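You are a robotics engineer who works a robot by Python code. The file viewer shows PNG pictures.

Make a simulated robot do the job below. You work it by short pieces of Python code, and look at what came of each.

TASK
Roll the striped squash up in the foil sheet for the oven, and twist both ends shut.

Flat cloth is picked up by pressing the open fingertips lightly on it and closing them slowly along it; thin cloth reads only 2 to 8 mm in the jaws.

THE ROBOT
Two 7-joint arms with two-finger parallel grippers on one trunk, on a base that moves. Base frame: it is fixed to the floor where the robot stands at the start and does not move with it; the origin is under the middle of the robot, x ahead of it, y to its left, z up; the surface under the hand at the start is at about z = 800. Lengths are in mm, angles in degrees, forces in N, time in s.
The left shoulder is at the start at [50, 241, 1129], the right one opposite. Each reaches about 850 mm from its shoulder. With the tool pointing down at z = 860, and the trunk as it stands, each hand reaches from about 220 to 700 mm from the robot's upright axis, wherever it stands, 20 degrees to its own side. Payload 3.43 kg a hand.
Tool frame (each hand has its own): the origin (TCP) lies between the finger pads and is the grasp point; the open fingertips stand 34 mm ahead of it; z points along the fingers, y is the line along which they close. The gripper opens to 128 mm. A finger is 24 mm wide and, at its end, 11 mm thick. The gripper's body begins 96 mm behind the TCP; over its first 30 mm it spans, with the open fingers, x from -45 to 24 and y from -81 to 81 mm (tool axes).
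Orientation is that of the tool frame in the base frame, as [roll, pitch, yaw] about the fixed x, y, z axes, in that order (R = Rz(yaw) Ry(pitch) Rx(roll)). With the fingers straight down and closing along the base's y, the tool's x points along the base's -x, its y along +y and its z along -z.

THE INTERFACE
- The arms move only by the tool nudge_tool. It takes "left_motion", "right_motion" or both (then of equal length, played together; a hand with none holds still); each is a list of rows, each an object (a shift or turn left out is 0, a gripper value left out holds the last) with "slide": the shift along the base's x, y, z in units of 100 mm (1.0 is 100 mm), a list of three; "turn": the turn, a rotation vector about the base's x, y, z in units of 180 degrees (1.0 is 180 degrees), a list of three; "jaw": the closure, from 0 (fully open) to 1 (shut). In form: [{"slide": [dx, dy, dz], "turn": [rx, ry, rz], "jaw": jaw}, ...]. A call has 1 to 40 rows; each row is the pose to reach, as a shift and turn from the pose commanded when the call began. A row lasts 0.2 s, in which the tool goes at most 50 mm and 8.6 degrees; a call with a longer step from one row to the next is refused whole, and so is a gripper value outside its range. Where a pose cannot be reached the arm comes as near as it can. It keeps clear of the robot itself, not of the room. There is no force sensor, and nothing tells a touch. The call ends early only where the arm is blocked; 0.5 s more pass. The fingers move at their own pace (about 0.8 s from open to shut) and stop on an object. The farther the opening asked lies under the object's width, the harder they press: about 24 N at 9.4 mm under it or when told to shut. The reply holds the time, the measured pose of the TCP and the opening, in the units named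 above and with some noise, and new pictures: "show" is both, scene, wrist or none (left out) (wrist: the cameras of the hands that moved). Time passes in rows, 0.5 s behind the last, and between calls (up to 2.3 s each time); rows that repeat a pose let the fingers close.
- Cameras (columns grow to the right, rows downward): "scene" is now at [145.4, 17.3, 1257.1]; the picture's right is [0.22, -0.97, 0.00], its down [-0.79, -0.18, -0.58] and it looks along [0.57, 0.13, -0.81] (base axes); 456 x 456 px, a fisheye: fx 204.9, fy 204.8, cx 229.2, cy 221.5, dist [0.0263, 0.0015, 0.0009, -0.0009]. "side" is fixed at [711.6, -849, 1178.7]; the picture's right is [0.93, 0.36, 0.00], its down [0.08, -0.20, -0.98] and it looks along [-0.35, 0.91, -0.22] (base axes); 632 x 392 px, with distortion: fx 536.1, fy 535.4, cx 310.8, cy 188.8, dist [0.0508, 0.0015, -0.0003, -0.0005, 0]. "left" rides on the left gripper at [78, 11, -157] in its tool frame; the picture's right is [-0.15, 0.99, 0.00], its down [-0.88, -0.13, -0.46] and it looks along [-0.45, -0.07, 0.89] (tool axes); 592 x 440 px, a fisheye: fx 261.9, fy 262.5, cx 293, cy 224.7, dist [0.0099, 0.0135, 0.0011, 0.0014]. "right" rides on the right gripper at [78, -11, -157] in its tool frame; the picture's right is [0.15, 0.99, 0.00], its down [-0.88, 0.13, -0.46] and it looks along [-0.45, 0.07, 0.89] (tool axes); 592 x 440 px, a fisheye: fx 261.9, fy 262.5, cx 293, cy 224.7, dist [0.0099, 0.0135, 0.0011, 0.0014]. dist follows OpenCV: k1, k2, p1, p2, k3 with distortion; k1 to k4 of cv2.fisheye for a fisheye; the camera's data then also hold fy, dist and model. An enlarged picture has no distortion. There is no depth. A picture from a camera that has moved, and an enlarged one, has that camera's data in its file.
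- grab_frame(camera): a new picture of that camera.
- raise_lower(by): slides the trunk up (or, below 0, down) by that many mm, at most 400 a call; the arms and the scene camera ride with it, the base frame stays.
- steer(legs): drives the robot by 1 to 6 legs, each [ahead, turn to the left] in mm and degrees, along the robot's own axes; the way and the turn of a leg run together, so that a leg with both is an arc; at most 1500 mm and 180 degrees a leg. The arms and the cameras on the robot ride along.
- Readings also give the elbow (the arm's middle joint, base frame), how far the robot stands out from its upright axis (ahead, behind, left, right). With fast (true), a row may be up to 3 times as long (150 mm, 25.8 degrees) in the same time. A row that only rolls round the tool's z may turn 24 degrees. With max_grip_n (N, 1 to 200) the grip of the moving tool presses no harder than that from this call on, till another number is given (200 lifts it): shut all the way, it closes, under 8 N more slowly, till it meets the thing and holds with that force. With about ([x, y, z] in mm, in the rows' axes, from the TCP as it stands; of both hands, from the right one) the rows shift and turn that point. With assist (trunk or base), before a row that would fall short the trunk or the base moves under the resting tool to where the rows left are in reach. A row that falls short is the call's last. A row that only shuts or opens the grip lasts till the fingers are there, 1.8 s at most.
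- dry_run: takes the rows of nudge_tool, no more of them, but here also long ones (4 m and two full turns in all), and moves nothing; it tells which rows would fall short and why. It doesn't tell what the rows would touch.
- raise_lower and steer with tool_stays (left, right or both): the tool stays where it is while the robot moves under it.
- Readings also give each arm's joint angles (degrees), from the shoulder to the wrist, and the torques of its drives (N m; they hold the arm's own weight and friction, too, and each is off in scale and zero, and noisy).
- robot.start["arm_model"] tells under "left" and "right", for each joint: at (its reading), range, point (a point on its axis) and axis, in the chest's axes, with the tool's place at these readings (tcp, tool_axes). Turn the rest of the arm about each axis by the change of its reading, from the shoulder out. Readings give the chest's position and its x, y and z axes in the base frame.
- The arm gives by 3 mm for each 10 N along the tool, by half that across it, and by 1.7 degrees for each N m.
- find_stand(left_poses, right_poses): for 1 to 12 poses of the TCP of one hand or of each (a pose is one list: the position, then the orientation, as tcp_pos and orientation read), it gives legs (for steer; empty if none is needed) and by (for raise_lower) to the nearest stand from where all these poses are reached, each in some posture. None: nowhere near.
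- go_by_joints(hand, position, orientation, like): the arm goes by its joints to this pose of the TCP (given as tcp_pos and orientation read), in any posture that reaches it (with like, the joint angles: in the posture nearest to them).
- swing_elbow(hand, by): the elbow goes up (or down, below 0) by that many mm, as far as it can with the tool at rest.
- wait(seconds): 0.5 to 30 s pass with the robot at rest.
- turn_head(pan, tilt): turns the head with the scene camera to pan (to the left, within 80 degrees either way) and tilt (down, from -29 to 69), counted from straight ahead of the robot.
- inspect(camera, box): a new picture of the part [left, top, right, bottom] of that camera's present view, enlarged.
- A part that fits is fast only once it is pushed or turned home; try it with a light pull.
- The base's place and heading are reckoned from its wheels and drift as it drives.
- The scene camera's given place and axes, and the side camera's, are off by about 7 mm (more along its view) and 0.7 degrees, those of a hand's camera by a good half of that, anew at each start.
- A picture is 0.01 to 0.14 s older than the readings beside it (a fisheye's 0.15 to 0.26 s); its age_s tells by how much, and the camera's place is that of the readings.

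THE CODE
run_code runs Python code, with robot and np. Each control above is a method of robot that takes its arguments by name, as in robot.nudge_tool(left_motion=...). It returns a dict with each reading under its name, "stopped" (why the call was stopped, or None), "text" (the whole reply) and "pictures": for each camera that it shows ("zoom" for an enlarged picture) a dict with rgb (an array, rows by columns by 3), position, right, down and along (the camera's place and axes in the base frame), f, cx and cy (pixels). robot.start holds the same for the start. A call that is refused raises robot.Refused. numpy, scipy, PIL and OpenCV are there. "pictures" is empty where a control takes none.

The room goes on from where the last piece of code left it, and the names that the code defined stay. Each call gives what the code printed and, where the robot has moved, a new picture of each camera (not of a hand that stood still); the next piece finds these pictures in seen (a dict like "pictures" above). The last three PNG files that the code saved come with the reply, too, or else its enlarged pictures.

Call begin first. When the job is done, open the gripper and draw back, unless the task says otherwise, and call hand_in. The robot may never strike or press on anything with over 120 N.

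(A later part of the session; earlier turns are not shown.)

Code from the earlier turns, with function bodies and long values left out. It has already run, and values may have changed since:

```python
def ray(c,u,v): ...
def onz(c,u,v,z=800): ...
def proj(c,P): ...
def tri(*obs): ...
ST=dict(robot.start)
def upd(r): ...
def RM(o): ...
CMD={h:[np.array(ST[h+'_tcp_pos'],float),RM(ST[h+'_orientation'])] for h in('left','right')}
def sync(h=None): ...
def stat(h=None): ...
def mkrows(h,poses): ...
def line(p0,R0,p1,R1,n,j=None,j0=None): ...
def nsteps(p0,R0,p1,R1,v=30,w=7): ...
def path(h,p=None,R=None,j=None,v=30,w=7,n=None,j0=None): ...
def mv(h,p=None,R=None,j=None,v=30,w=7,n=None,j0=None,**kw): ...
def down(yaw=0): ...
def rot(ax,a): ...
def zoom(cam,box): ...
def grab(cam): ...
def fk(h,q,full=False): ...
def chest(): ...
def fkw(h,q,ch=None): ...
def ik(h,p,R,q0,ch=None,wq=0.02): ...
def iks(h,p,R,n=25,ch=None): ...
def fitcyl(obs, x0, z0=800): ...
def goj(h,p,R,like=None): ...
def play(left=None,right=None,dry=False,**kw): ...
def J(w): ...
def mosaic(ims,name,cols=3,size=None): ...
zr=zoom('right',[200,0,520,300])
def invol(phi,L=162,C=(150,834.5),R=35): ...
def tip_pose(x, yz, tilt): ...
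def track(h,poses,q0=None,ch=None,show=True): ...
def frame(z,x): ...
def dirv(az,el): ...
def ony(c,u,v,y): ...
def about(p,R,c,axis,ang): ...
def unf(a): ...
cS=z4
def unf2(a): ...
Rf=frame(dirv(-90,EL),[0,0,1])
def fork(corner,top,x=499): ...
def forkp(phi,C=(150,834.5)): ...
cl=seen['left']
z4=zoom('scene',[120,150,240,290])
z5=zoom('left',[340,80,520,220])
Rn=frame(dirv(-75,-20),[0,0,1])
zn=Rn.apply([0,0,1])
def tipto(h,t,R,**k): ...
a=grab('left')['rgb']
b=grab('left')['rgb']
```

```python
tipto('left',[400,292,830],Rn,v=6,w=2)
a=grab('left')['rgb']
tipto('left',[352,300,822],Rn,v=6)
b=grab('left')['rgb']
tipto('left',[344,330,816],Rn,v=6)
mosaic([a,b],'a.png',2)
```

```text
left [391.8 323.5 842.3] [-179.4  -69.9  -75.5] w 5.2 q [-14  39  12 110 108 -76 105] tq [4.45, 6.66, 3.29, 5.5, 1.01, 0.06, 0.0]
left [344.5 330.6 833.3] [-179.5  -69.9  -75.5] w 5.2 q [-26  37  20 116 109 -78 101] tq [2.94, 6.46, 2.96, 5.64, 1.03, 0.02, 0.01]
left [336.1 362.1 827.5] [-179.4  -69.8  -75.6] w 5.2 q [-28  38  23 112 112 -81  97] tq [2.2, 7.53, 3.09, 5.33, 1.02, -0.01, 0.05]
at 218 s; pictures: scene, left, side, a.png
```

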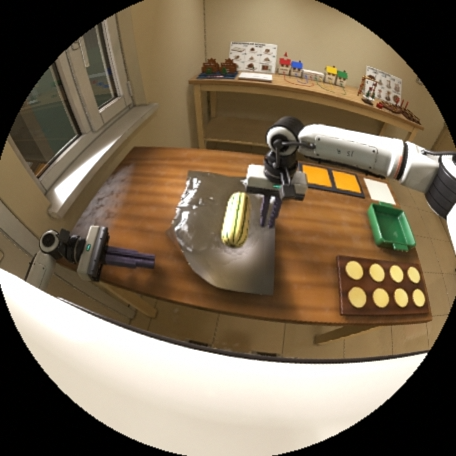

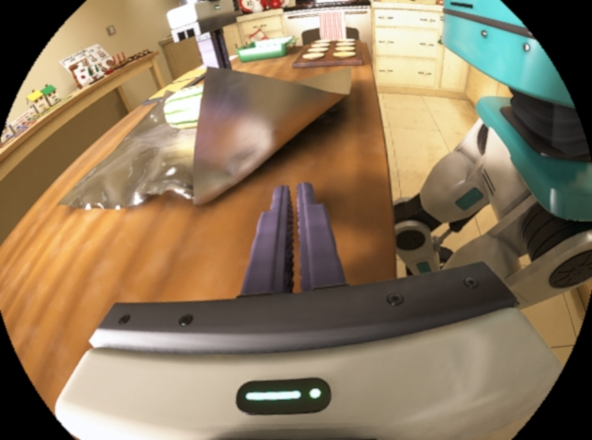

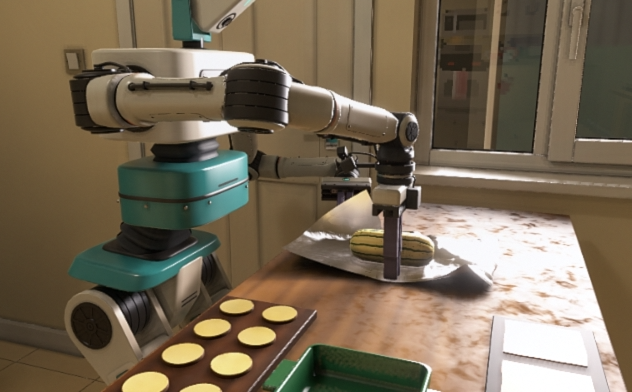

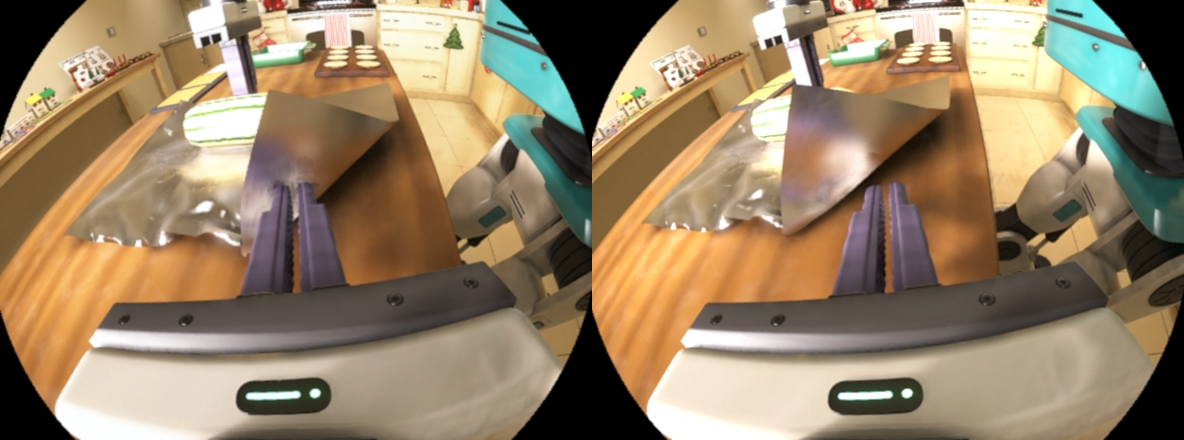

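```python
tipto('left',[400,385,840],Rn,v=10)
tipto('left',[499,380,835],Rf,v=12,w=3,j=J(100))
mv('right',[520,72,980],v=15)
mv('right',[430,170,1020],down(0),v=20,j=J(50))
z1=zoom('side',[270,150,520,320])
z4=zoom('scene',[130,140,300,320])
z3=zoom('left',[250,40,520,260])
```

```text
left [390.8 416.7 852.1] [-179.6  -69.9  -75.5] w 5.2 q [-14  46  20  98 117 -86  98] tq [4.12, 8.93, 4.29, 5.11, 0.93, 0.09, 0.02]
left [497.6 411.9 848.1] [179.9 -68.1 -89.9] w 99.9 q [  31   42   -9   61  109 -103   88] tq [11.66, 7.61, 2.91, 4.83, 0.96, -0.27, 0.0]
right [519.6  70.8 981.1] [-180.     0.3  179.9] w 10.8 q [ 106   14  -97   79  -74   90 -115] tq [15.29, -0.29, 6.07, -1.92, -0.04, 0.15, -0.06]
right [ 429.3  169.3 1020.1] [-180.     0.3  179.9] w 50.0 q [112   1 -92  83 -68  91 -98] tq [13.22, 2.05, 5.87, -2.25, -0.07, -0.09, -0.14]
at 227 s; pictures: scene, right, left, side, 230_zoom.png, 231_zoom.png, 232_zoom.png
```

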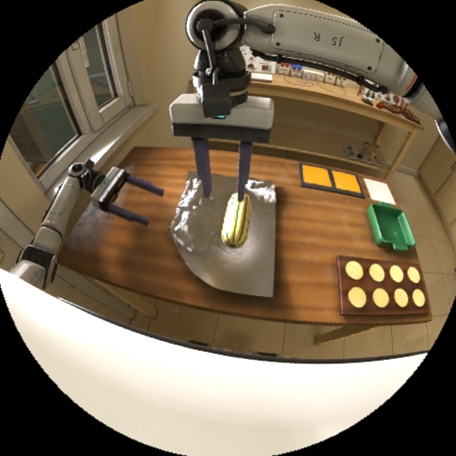

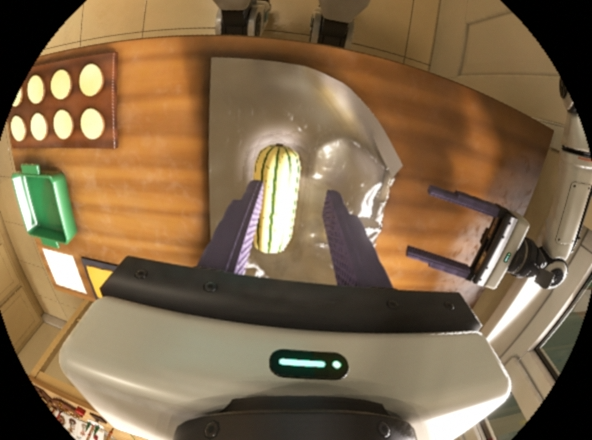

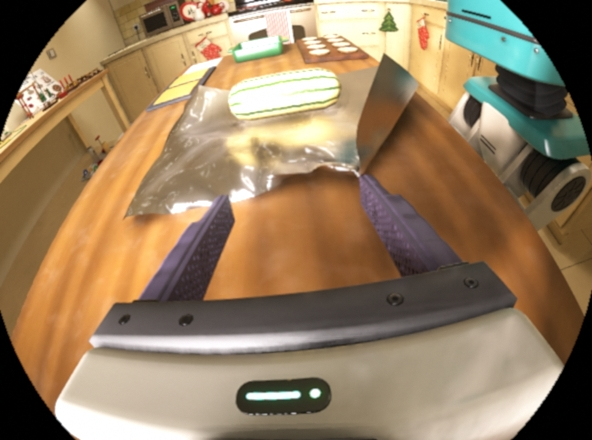

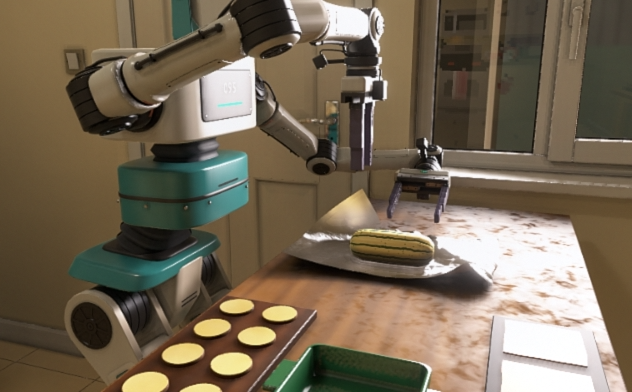

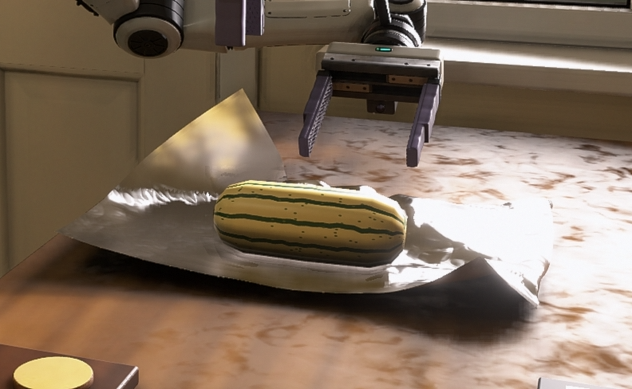

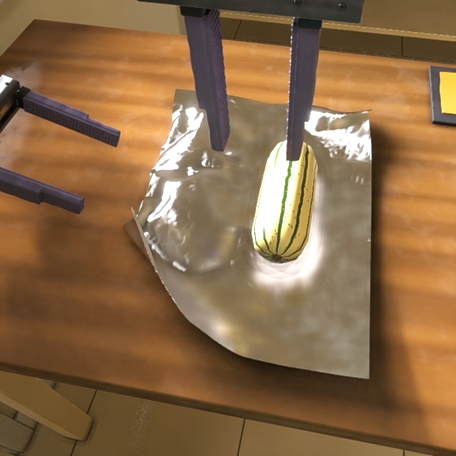

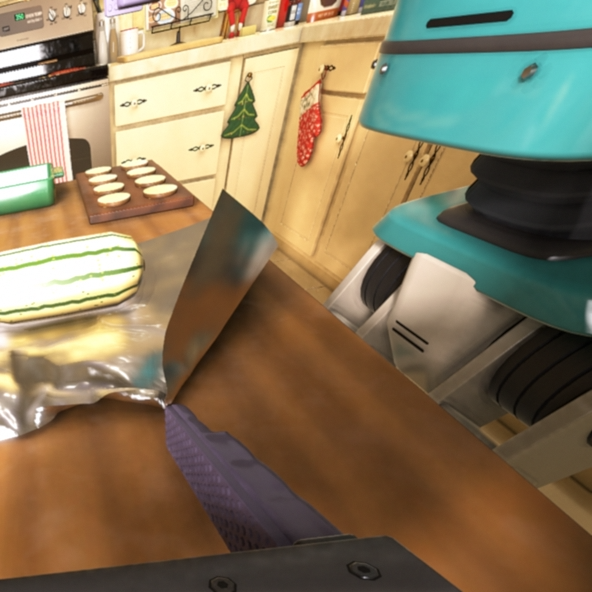

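```python
cr=seen['right']
K=tri((z3,224,191),(cr,402,165),(z1,243,88),(z4,131,208));print('corner',K)
print('base',tri((z3,165,402),(cr,392,176),(z4,146,240)))
print('fold near',tri((z3,277,243),(z1,112,192)), tri((z3,277,243),(cr,335,78)))
print('near right',tri((cr,211,57),(z1,63,233),(z4,369,379)))
print('stem',tri((cr,279,146),(z4,277,259)))
```

```text
corner (array([400.5, 285.2, 919.8]), [3.7, 4.8, 3.3, 6.1])
base (array([435.8, 317.9, 809.3]), [6.3, 3.8, 7.3])
fold near (array([304.5, 171.5, 840.7]), [8.3, 8.3]) (array([318.3, 202.5, 858.7]), [2.3, 2.3])
near right (array([313.3,  47.3, 836.7]), [4.0, 1.8, 3.1])
stem (array([412.5, 149.3, 859.9]), [0.4, 0.4])
at 227 s; pictures: none, as the robot has not moved
```

```python
_=track('right',[([395,281,990],down(46)),([395,281,918],down(46)),([380,270,965],down(35)),([320,235,980],down(0)),([320,180,1000],down(0))])
mv('right',[395,281,985],down(46),v=15,w=5,j=J(44))
zr=zoom('right',[210,110,390,290])
print(proj(zr,[[400,287,919],[436,325,812],[318,200,850]]))
```

```text
[395 281 990] [ 108  -19  -90   66  -72   91 -140] err 0.0 elb [ 353.2  -16.5 1213.4] wr [ 395.  281. 1226.]
[395 281 918] [ 101  -19  -97   69  -77   84 -139] err 0.0 elb [ 362.   -16.9 1178.9] wr [ 395.  281. 1154.]
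[380 270 965] [ 107  -16  -93   74  -73   87 -125] err 0.0 elb [ 360.2  -30.  1208.8] wr [ 380.  270. 1201.]
[320 235 980] [114 -10 -93  92 -66  82 -80] err 0.0 elb [ 356.   -61.7 1249.1] wr [ 320.1  235.  1216. ]
[ 320  180 1000] [116   0 -91 102 -65  83 -79] err 0.0 elb [ 359.8 -116.9 1262.3] wr [ 320.  180. 1236.]
left [497.5 411.4 847.7] [179.9 -68.1 -89.9] w 99.9 q [  30   42   -9   61  109 -103   88] tq [11.26, 7.89, 3.23, 5.07, 0.96, -0.16, 0.05]
right [399.5 269.6 988.8] [-179.9    0.  -138.2] w 44.0 q [ 107  -17  -90   68  -73   92 -136] tq [12.48, 1.95, 5.41, -1.7, 0.02, 0.15, -0.12]
Traceback (most recent call last):
  File "code61", line 3, in <module>
    mv('right',[395,281,985],down(46),v=15,w=5,j=J(44))
    ~~^^^^^^^^^^^^^^^^^^^^^^^^^^^^^^^^^^^^^^^^^^^^^^^^^
  File "code3", line 60, in mv
    r=play(**{h:path(h,p,R,j,v,w,n,j0)},**kw)
  File "code5", line 38, in play
    raise RuntimeError('STOPPED %s | %s'%(r['stopped'],[l for l in r['text'].split('\n') if 'reach' in l or 'block' in l]))
RuntimeError: STOPPED None | ["right hand out of reach, approached as far as the arm can: row 10 (row 10: the arm would meet the robot's body; short by 11.0 mm and 4.0 degrees)"]
at 230 s; pictures: scene, right, side
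```

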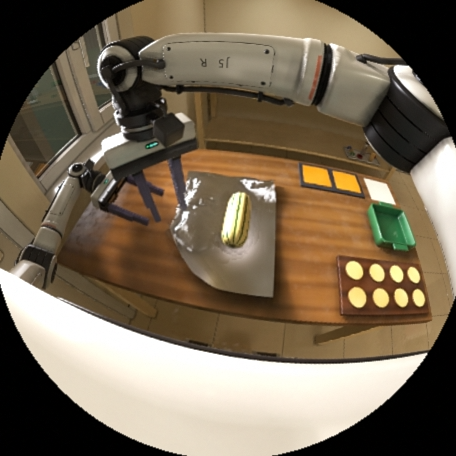

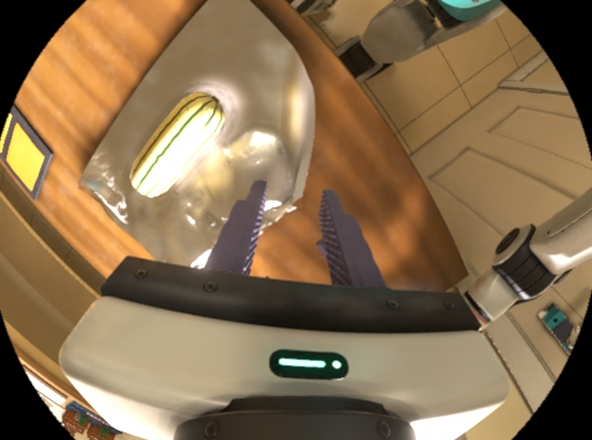

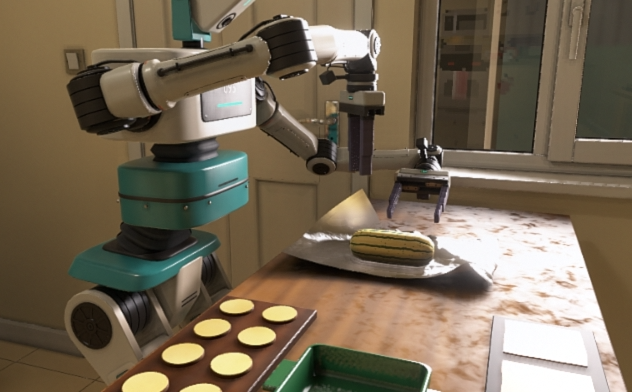

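```python
Rc=rot('x',15)*down(46);zc_=Rc.apply([0,0,1])
tipc=np.array([395,283,886.])
_=track('right',[(tipc-(34+60)*zc_,Rc),(tipc-34*zc_,Rc)])
tipto('right',tipc-60*zc_,Rc,v=10,w=4)
zr=zoom('right',[210,110,390,290])
print(proj(zr,[[400,287,919],[436,325,812],[318,200,850]]))
```

```text
[395.  258.7 976.8] [ 101   -3  -87   88  -79   78 -134] err 0.0 elb [ 383.8 -102.4 1186.9] wr [ 395.   197.6 1204.8]
[395.  274.2 918.8] [  96   -6  -92   86  -84   72 -134] err 0.0 elb [ 386.   -87.2 1157.9] wr [ 395.   213.1 1146.8]
right [392.9 258.6 975.1] [ 169.2   10.6 -134.9] w 44.0 q [ 101   -3  -88   88  -79   77 -135] tq [13.6, 0.64, 6.22, -0.89, -0.13, -0.29, -0.01]
[[ 279.2  319.2]
 [ 221.8  281.6]
 [ 306.5 -174.4]]
at 231 s; pictures: scene, right, side, 237_zoom.png
```

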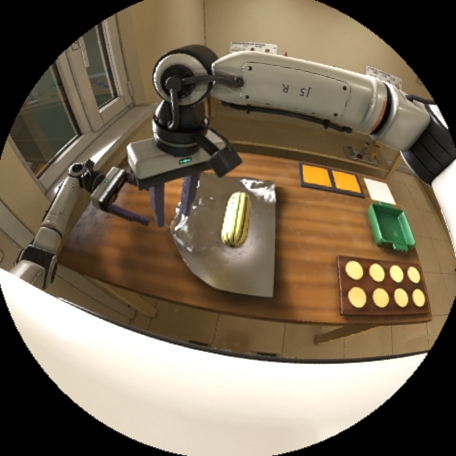

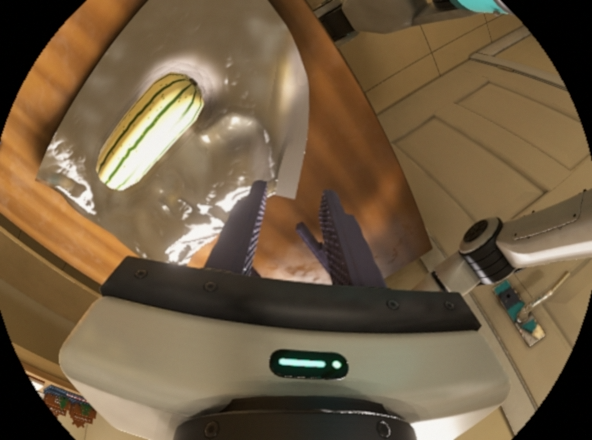

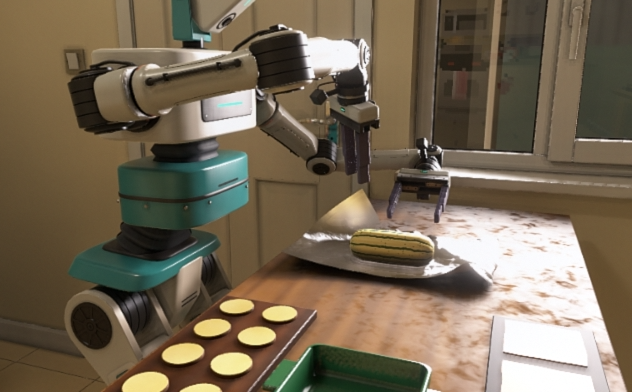

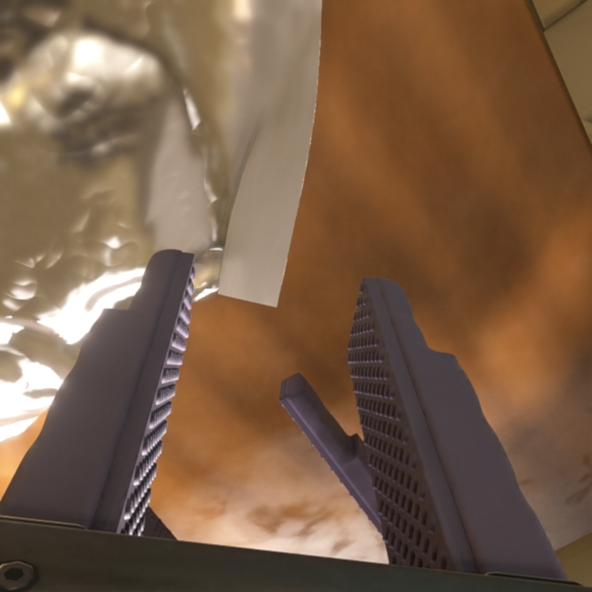

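```python
tipc=np.array([393,281,886.])
tipto('right',tipc,Rc,v=8)
mv('right',j=1,j0=J(44),n=7);mv('right',j=1,n=2)
a=zoom('right',[210,110,390,290])['rgb']
Rc2=rot('x',15)*down(35)
tipto('right',[372,275,925],Rc2,v=5,w=2)
z3=zoom('left',[170,40,450,280])
z1=zoom('side',[270,150,520,320])
mosaic([a,z3['rgb'],z1['rgb']],'a.png',2)
```

```text
right [392.8 271.6 918.5] [ 169.3   10.6 -135. ] w 44.0 q [  97   -5  -93   87  -83   71 -134] tq [13.53, 1.04, 6.87, -0.35, -0.17, -0.36, -0.04]
right [392.7 271.6 918.6] [ 169.3   10.6 -135. ] w 1.5 q [  97   -5  -93   87  -83   71 -134] tq [13.48, 0.83, 6.25, -0.76, -0.1, -0.19, -0.04]
right [392.7 271.6 918.6] [ 169.3   10.6 -135. ] w 1.5 q [  97   -5  -93   87  -83   71 -134] tq [13.5, 0.82, 6.79, -0.96, -0.04, -0.29, -0.11]
right [371.7 265.8 958. ] [ 167.6    8.7 -146. ] w 1.5 q [ 102   -4  -90   92  -80   74 -119] tq [13.29, 1.2, 6.83, -1.21, 0.03, -0.17, -0.1]
at 239 s; pictures: scene, right, side, a.png
```

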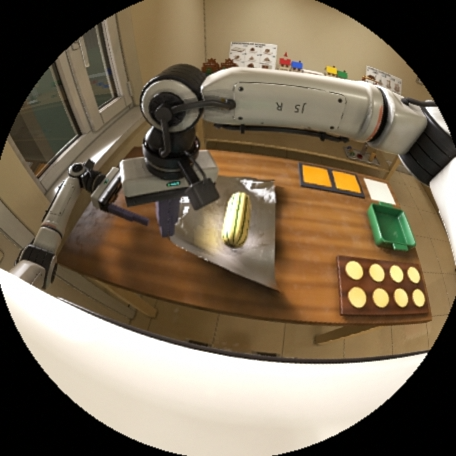

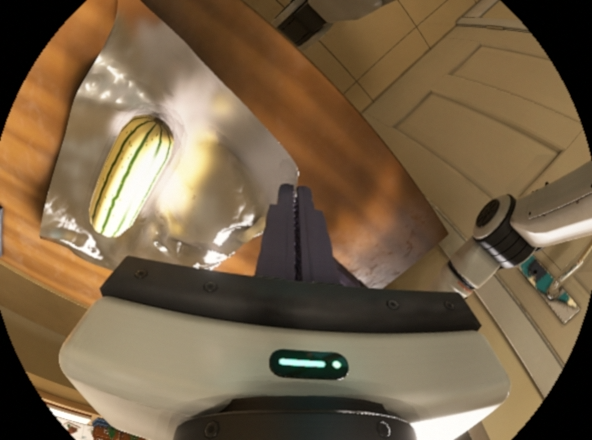

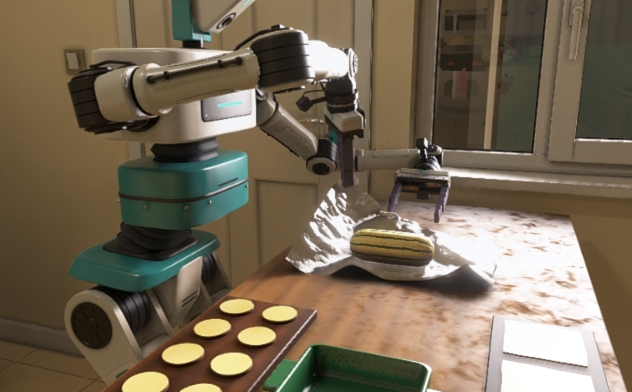

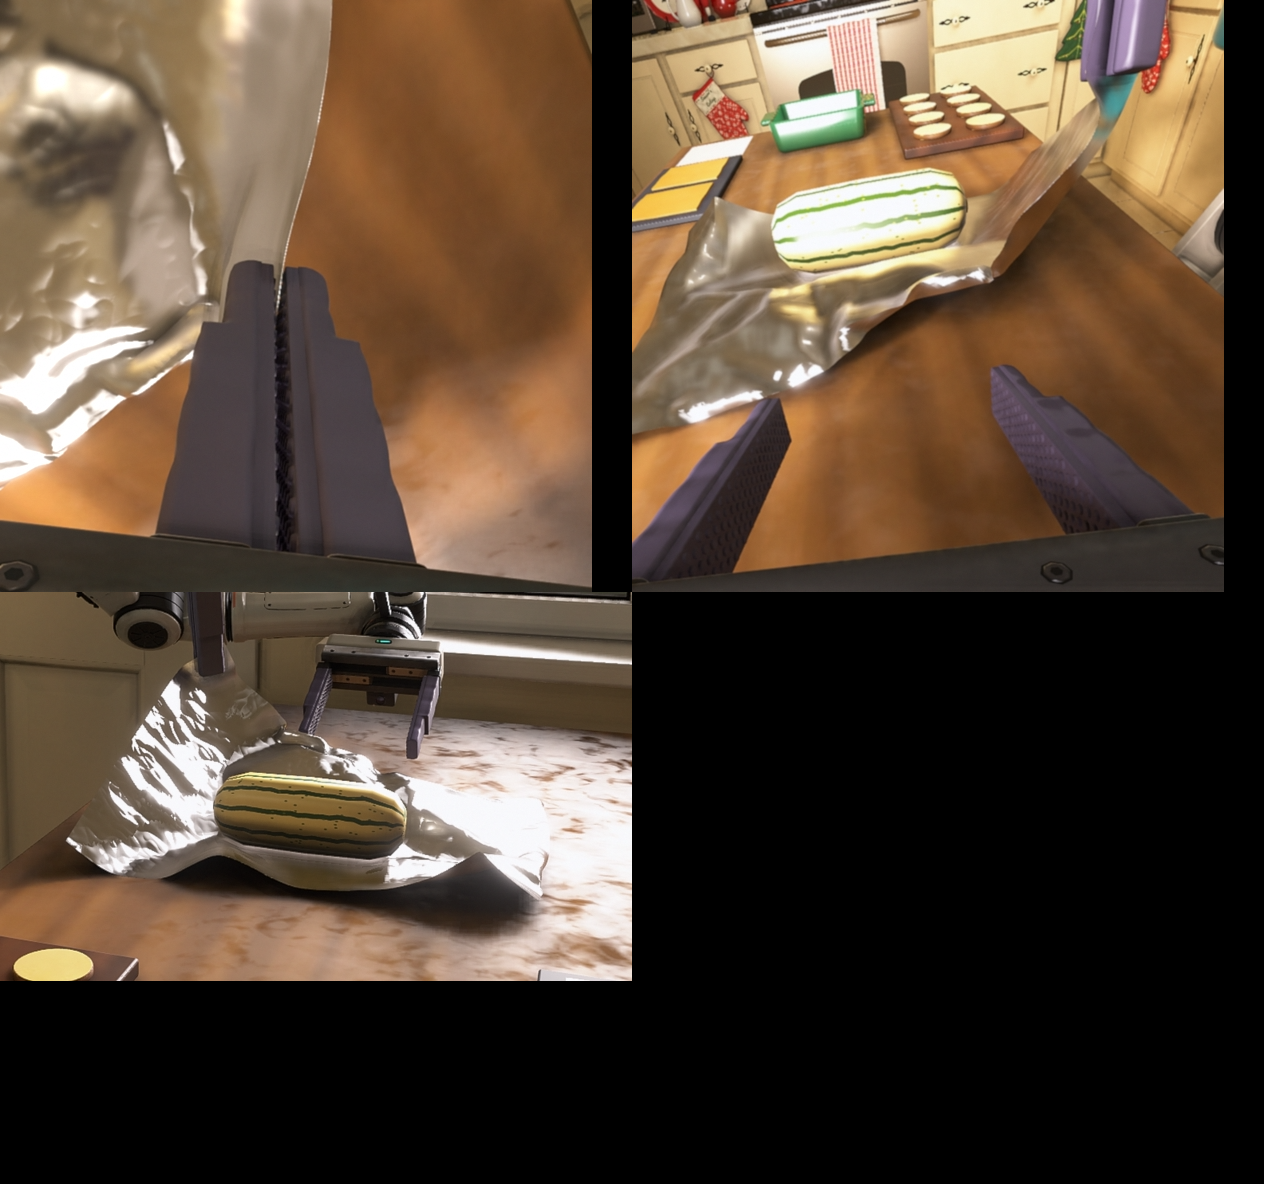

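```python
Rc3=rot('x',10)*down(15)
_=track('right',[(np.array([335,264,922])-34*Rc3.apply([0,0,1]),Rc3)])
tipto('right',[335,264,922],Rc3,v=5,w=2)
z3=zoom('left',[150,40,450,280])
z1=zoom('side',[270,150,520,320])
mosaic([z3['rgb'],z1['rgb']],'a.png',2)
```

```text
[335.  258.1 955.5] [105  -7 -92  95 -77  76 -93] err 0.0 elb [ 375.6  -80.3 1206.8] wr [ 335.   217.1 1187.9]
right [334.2 257.  955.3] [ 170.4    2.7 -165.3] w 1.5 q [105  -7 -91  95 -78  76 -93] tq [11.9, 0.99, 6.72, -1.14, 0.12, -0.25, -0.08]
at 242 s; pictures: scene, right, side, a.png
```

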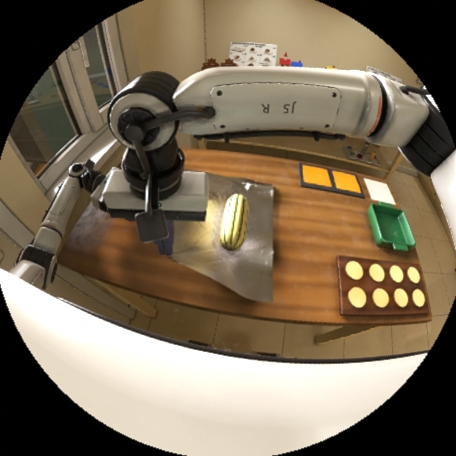

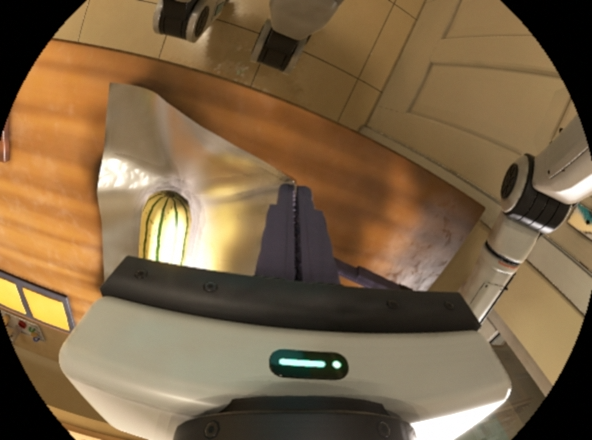

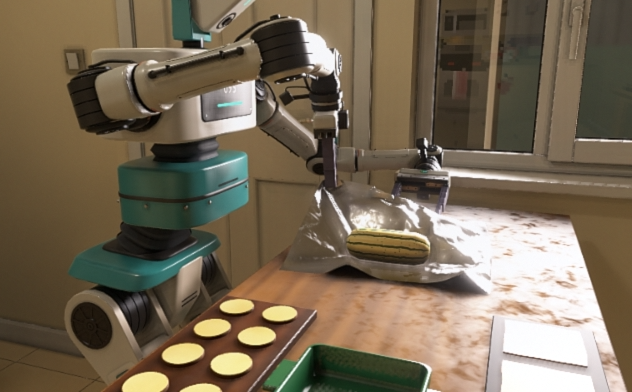

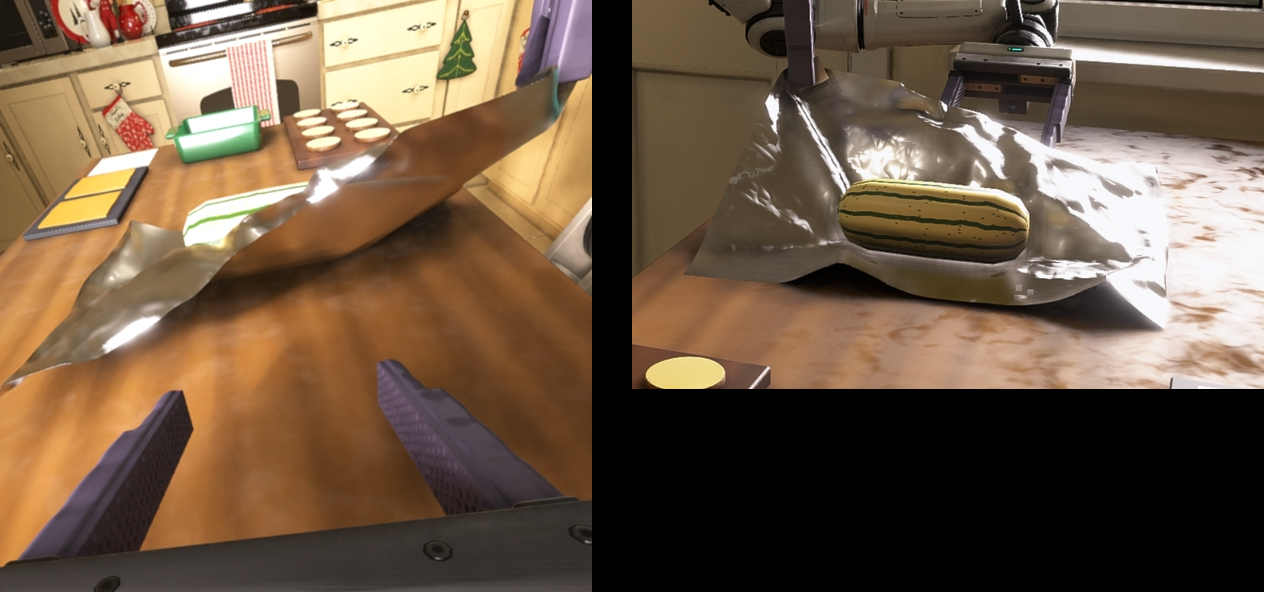

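```python
z4=zoom('scene',[130,140,300,320])
FX=510
def forkp(phi,C=(152,834.5),x=None):
    x=FX if x is None else x
    if phi<=112: return fork(invol(phi,148,C,35.5),True,x)
    return fork(invol(phi,124+8*(phi-112)/90,C,35.5+1*(phi-112)/90),False,x)
mv('left',fork((350,830),True,FX),Rf,v=10,j=J(120))
mv('left',fork((300,830),True,FX),Rf,v=8)
play(left=[(forkp(a),Rf,None) for a in np.arange(14,51,3)]);stat('left');print(ST['left_elbow'])
z1=zoom('side',[270,150,520,320])
mosaic([z4['rgb'],z1['rgb']],'a.png',2)
```

```text
left [511.  386.2 831.7] [179.9 -68.1 -89.9] w 119.8 q [  31   39  -11   60  107 -101   87] tq [11.5, 7.57, 3.12, 5.66, 0.94, -0.09, 0.07]
left [509.8 335.6 832.3] [179.8 -68.1 -89.9] w 119.8 q [ 28  36 -12  69 106 -95  93] tq [11.26, 6.04, 3.18, 5.72, 0.97, 0.02, 0.07]
left [511.1 289.2 904.2] [179.7 -68.  -89.9] w 119.8 q [ 30  36 -12  83 106 -92 108] tq [11.37, 5.78, 3.76, 5.38, 1.04, 0.19, -0.02]
[220.3, 521.2, 919.6]
at 248 s; pictures: scene, left, side, a.png
```

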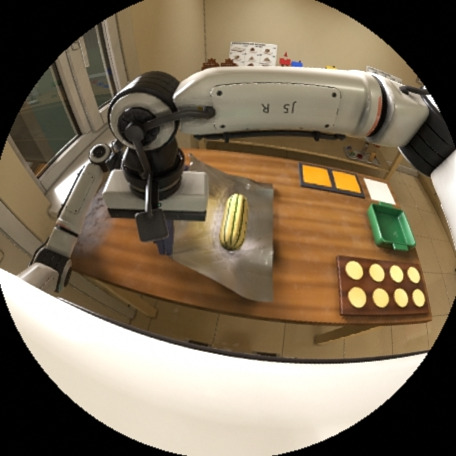

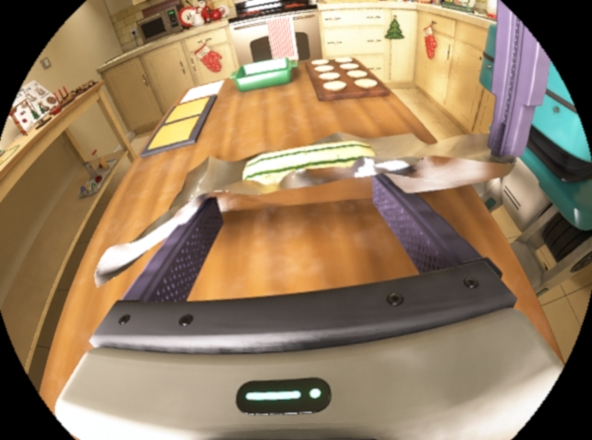

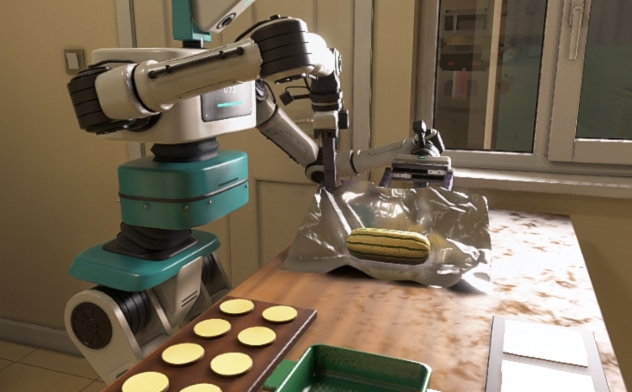

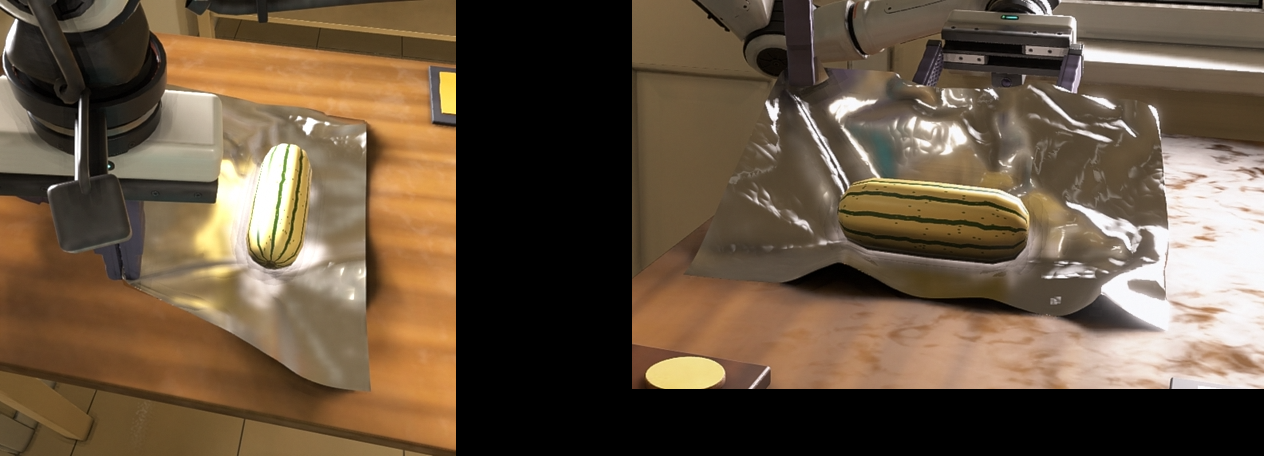

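```python
print(onz(z4,271,265,840)-onz(cS,277,259,840), onz(z4,289,146,850)-onz(cS,296,143,850))
CC=(155,834.5)
def rpose(phi):
    s=np.clip((phi-53)/70,0,1)
    yz=invol(phi,166,CC,35.5);R=rot('x',10+22*s+max(0,phi-123)*0.3)*down(15*(1-s))
    return np.array([335-10*s,yz[0],yz[1]])-34*R.apply([0,0,1]),R,None
print(rpose(53)[0],CMD['right'][0])
ph=np.arange(56,121,4)
Lp=[(forkp(a,CC),Rf,None) for a in ph];Rp=[rpose(a) for a in ph]
play(left=Lp,right=Rp,dry=True)
play(left=Lp,right=Rp);stat();print(ST['left_elbow'])
z1=zoom('side',[270,130,520,320])
z4=zoom('scene',[150,140,320,330])
```

```text
[-8.7  5.   0. ] [-7.5  8.   0. ]
[335.  257.6 953. ] [335.  258.1 955.5]
every row is in reach
left [509.9 186.9 919.9] [179.7 -68.  -89.9] w 119.8 q [ 33  28 -19  91  99 -83 119] tq [12.04, 3.51, 3.4, 5.82, 0.88, 0.4, 0.04]
right [324.8 122.3 960.9] [ 148.7    0.4 -179.7] w 1.5 q [ 97  35 -89 132 -87  59 -82] tq [11.04, -0.76, 5.73, -0.73, 0.02, -0.53, -0.12]
[239.0, 484.0, 902.0]
at 252 s; pictures: scene, right, left, side, 259_zoom.png, 260_zoom.png
```

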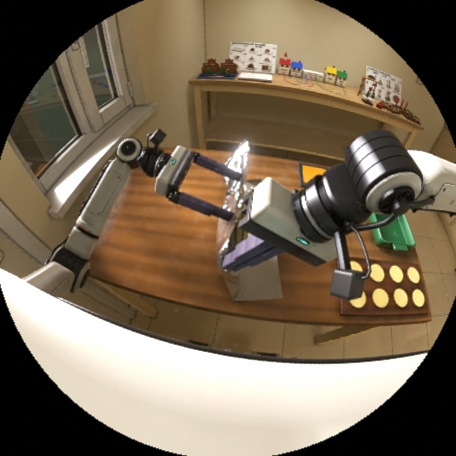

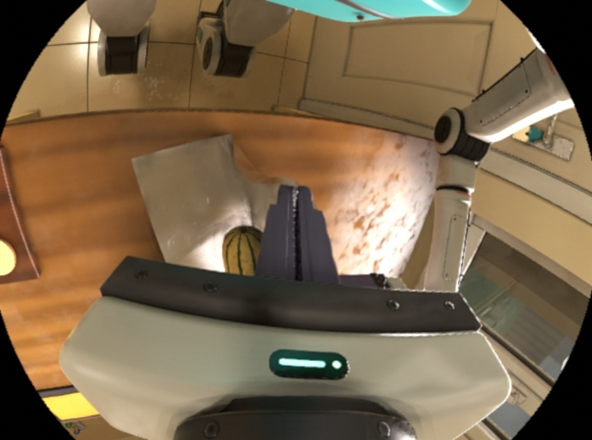

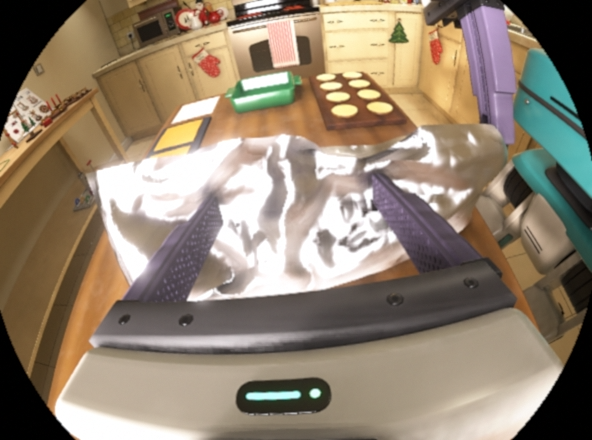

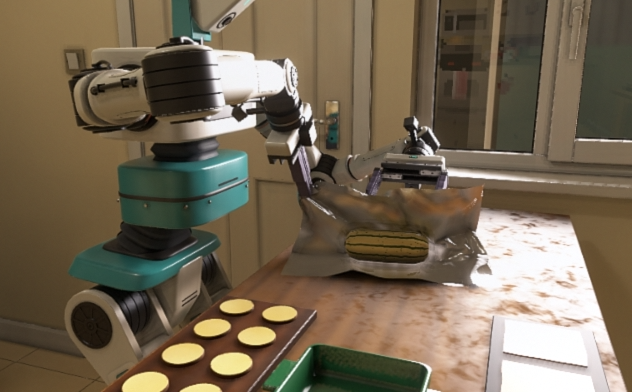

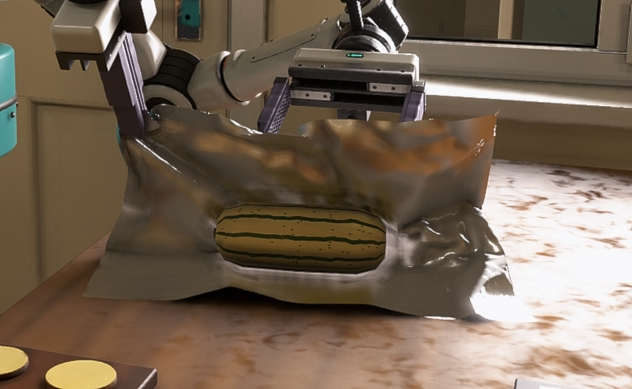

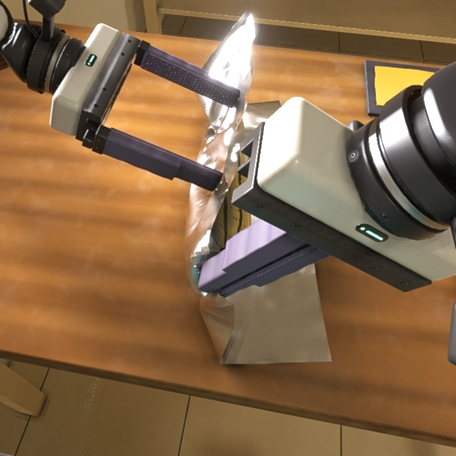

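```python
def rpose(phi):
    yz=invol(phi,166,CC,35.5);s=np.clip((phi-120)/70,0,1);R=rot('y',8*s)*rot('x',31+4*s)*down(0)
    return np.array([325,yz[0],yz[1]])-34*R.apply([0,0,1]),R,None
ph=np.arange(124,181,4)
Lp=[(forkp(a,CC),Rf,None) for a in ph];Rp=[rpose(a) for a in ph]
_=track('right',Rp[::5]+Rp[-1:])
r=play(left=Lp,right=Rp,dry=True)
if 'every row' in r['text']:
    play(left=Lp,right=Rp);stat();print(ST['left_elbow'])
z1=zoom('side',[270,150,520,320])
z4=zoom('scene',[150,140,320,330])
```

```text
[325.2 116.9 957.3] [ 97  36 -89 132 -86  59 -83] err 0.0 elb [ 340.  -305.9 1157.2] wr [ 326.9   -5.5 1159.1]
[326.4  95.5 937. ] [ 93  42 -91 133 -86  57 -88] err 0.0 elb [ 323.5 -331.3 1139.1] wr [ 335.9  -30.8 1136.1]
[327.5  84.1 914.6] [ 89  46 -93 133 -86  55 -93] err 0.0 elb [ 312.4 -344.9 1122.6] wr [ 344.8  -46.2 1110.6]
[328.3  81.3 897.8] [ 86  47 -94 131 -86  53 -96] err 0.0 elb [ 308.3 -349.  1111.2] wr [ 351.6  -52.2 1091.1]
every row is in reach
left [510.4 164.8 895.3] [179.8 -68.  -89.9] w 119.8 q [ 31  26 -21  90  97 -80 117] tq [11.68, 2.29, 3.14, 5.48, 0.85, 0.38, 0.01]
right [326.6  80.9 898.7] [ 145.4   -6.6 -179.9] w 1.5 q [ 88  47 -95 132 -86  52 -96] tq [10.33, -0.85, 5.35, 1.0, 0.03, -0.58, 0.02]
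[238.9, 473.9, 889.5]
at 256 s; pictures: scene, right, left, side, 264_zoom.png, 265_zoom.png
```

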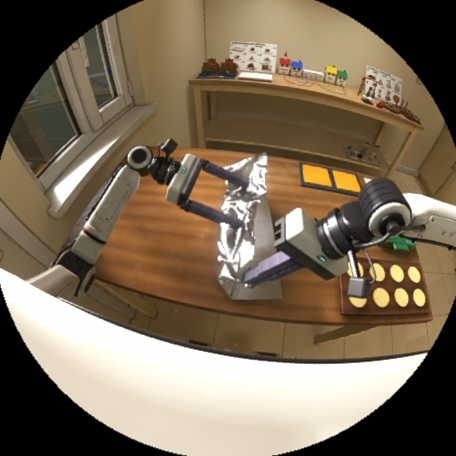

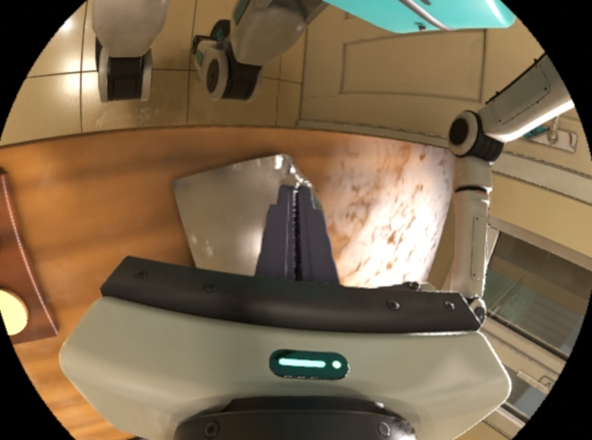

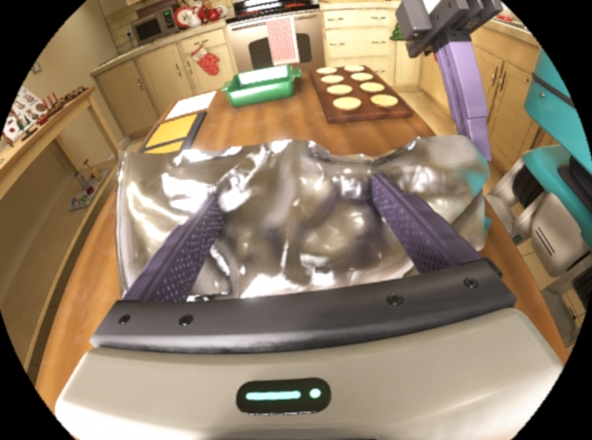

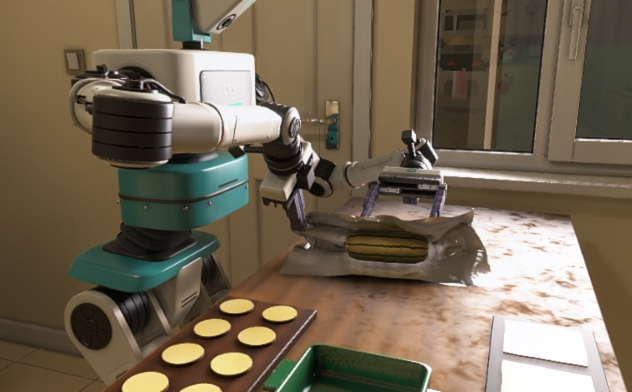

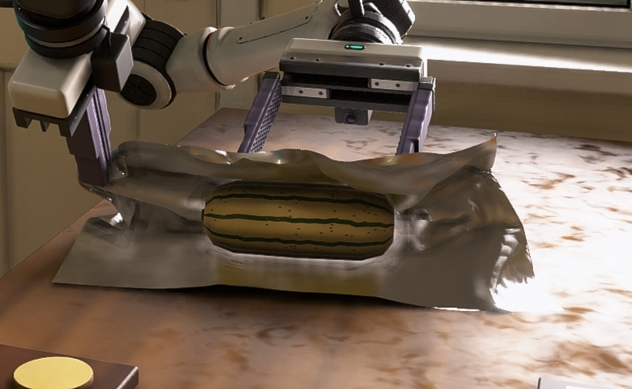

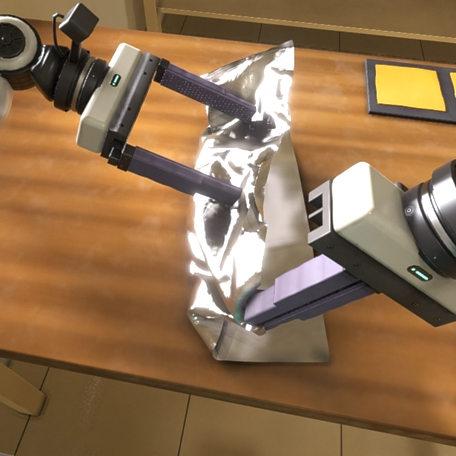

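```python
ph=np.arange(184,197,4)
play(left=[(forkp(a,CC),Rf,None) for a in ph],right=[rpose(a) for a in ph]);stat()
mv('right',j=J(30),j0=1,n=5)
p0,R0=CMD['right']
mv('right',p0-60*R0.apply([0,0,1]),v=10)
Rv=rot('x',45)*down(0)
_=track('right',[([520,10,930],Rv)])
mv('right',[520,10,930],Rv,v=15,w=4,j=0)
zr=zoom('right',[170,20,430,280])
z1=zoom('side',[270,150,520,320])
z4=zoom('scene',[170,140,340,330])
```

```text
left [510.7 165.1 891.3] [179.8 -68.  -89.9] w 119.8 q [ 31  26 -21  90  97 -80 117] tq [12.03, 2.46, 3.14, 5.77, 0.88, 0.32, 0.05]
right [326.9  82.3 884.3] [144.9  -8.  179.8] w 1.5 q [ 85  47 -96 131 -87  51 -97] tq [10.22, -0.8, 5.53, 1.18, 0.03, -0.65, -0.01]
right [326.8  82.3 884.4] [144.9  -8.  179.8] w 30.2 q [ 85  47 -96 131 -87  51 -97] tq [10.21, 0.3, 5.84, 0.73, 0.07, -0.57, -0.05]
right [332.7  46.7 933.2] [144.9  -8.  179.8] w 30.3 q [  90   54  -90  132  -75   57 -104] tq [10.4, -0.2, 5.92, -0.09, 0.3, -0.51, -0.13]
[520  10 930] [  80   49  -81   95  -62   61 -142] err 0.0 elb [ 298.4 -360.  1089.8] wr [ 520.  -156.9 1096.9]
right [516.6  10.4 930. ] [135.   -0.3 179.8] w 127.7 q [  82   50  -84   96  -60   60 -143] tq [13.56, 0.69, 6.92, 0.92, 0.39, -0.56, -0.03]
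at 264 s; pictures: scene, right, side, 271_zoom.png, 272_zoom.png, 273_zoom.png
```

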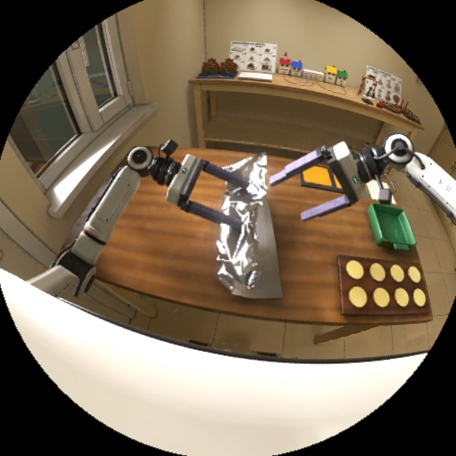

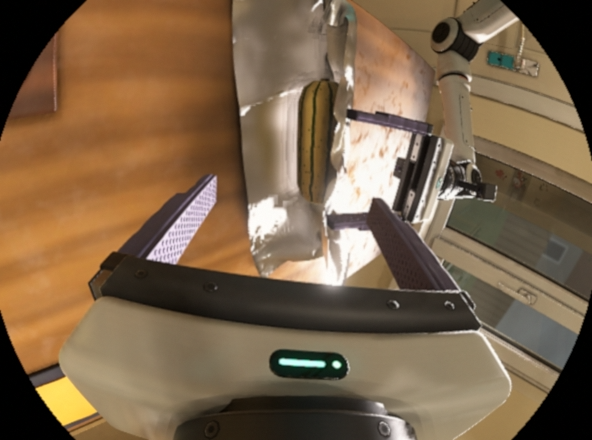

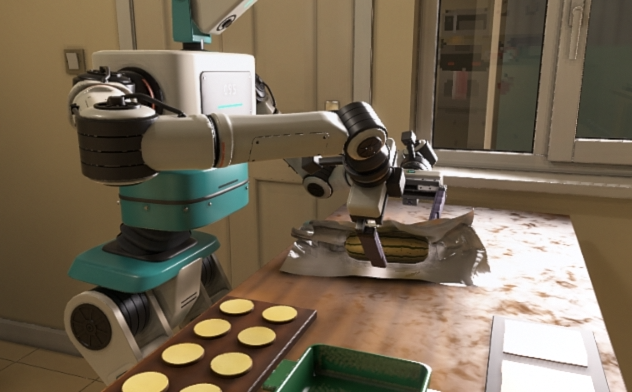

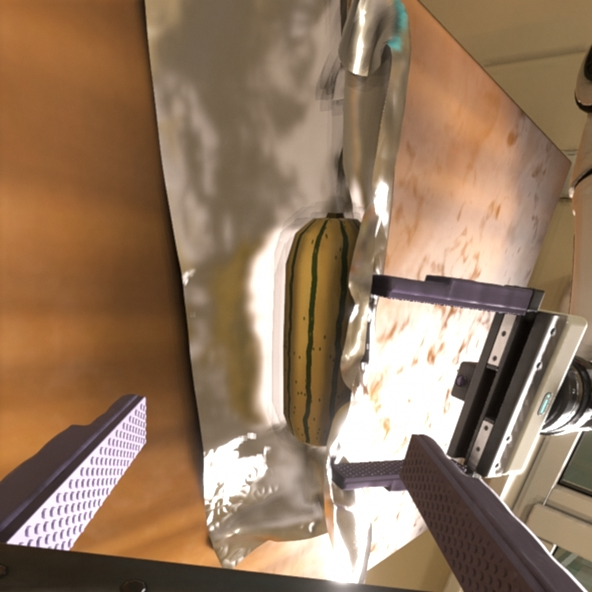

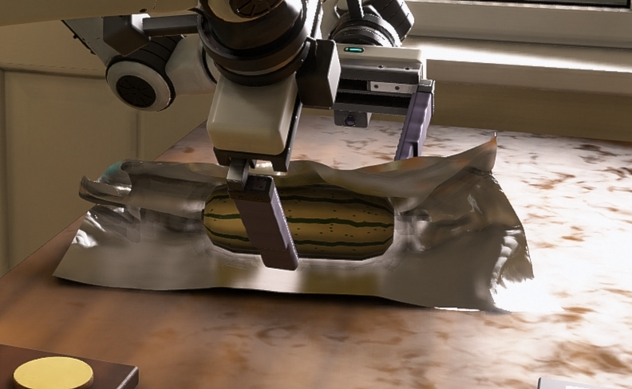

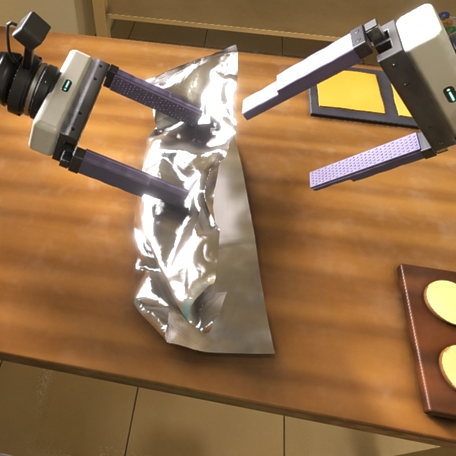

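```python
print('stem',tri((zr,335,216),(z1,203,213)))
print('far',tri((zr,318,440),(z1,393,226)))
def onr(c,u,v,r=33,zc=834):
    o,d=ray(c,u,v);return o,d
print('sil',[fitcyl([(zr,286,265),(zr,284,410),(z1,240,252),(z1,360,258)],[150,0,33])])
print('lower edge',[onz(zr,*p) for p in[(147,0),(183,280),(205,450),(222,566)]])
print('corners',onz(z1,54,277),onz(z4,274,353),onz(z1,520,311))
print('flap far corner',tri((z1,496,133),(z4,238,45)))
print('flap near corner',tri((z1,80,178),(z4,226,292)))
for p in [(345,370),(355,300),(350,235)]:
    o,d=ray(zr,*p);print(p,[ (o+d*(y-o[1])/d[1]) for y in (80,100)])
print(onz(z4,222,200,872),onz(z4,236,140,872),onz(z4,218,260,872))
```

```text
stem (array([411. , 132.4, 838. ]), [0.7, 0.7])
far (array([569.4, 167.1, 834. ]), [0.1, 0.1])
sil [(np.float64(189.68300096507215), np.float64(11.470255137318116), np.float64(64.72543169571618), array([-0.2,  0.2,  0.4, -0.4]))]
lower edge [array([348.8,  25.8, 800. ]), array([458.9,  50. , 800. ]), array([573.7,  75.4, 800. ]), array([696.9, 104.8, 800. ])]
corners [311.  35. 800.] [330.   19.1 800. ] [679.7  98.7 800. ]
flap far corner (array([656.4,  99.9, 946.6]), [7.0, 7.0])
flap near corner (array([334.8,  75.8, 883.7]), [16.6, 16.6])
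(345, 370) [array([486.4,  80. , 905.2]), array([491.2, 100. , 891.6])]
(355, 300) [array([452.7,  80. , 902.4]), array([453.9, 100. , 888.5])]
(350, 235) [array([425.4,  80. , 891.9]), array([423.7, 100. , 876.9])]
[469.1  95.7 872. ] [569.9  86.3 872. ] [390.5  93.  872. ]
at 264 s; pictures: none, as the robot has not moved
```

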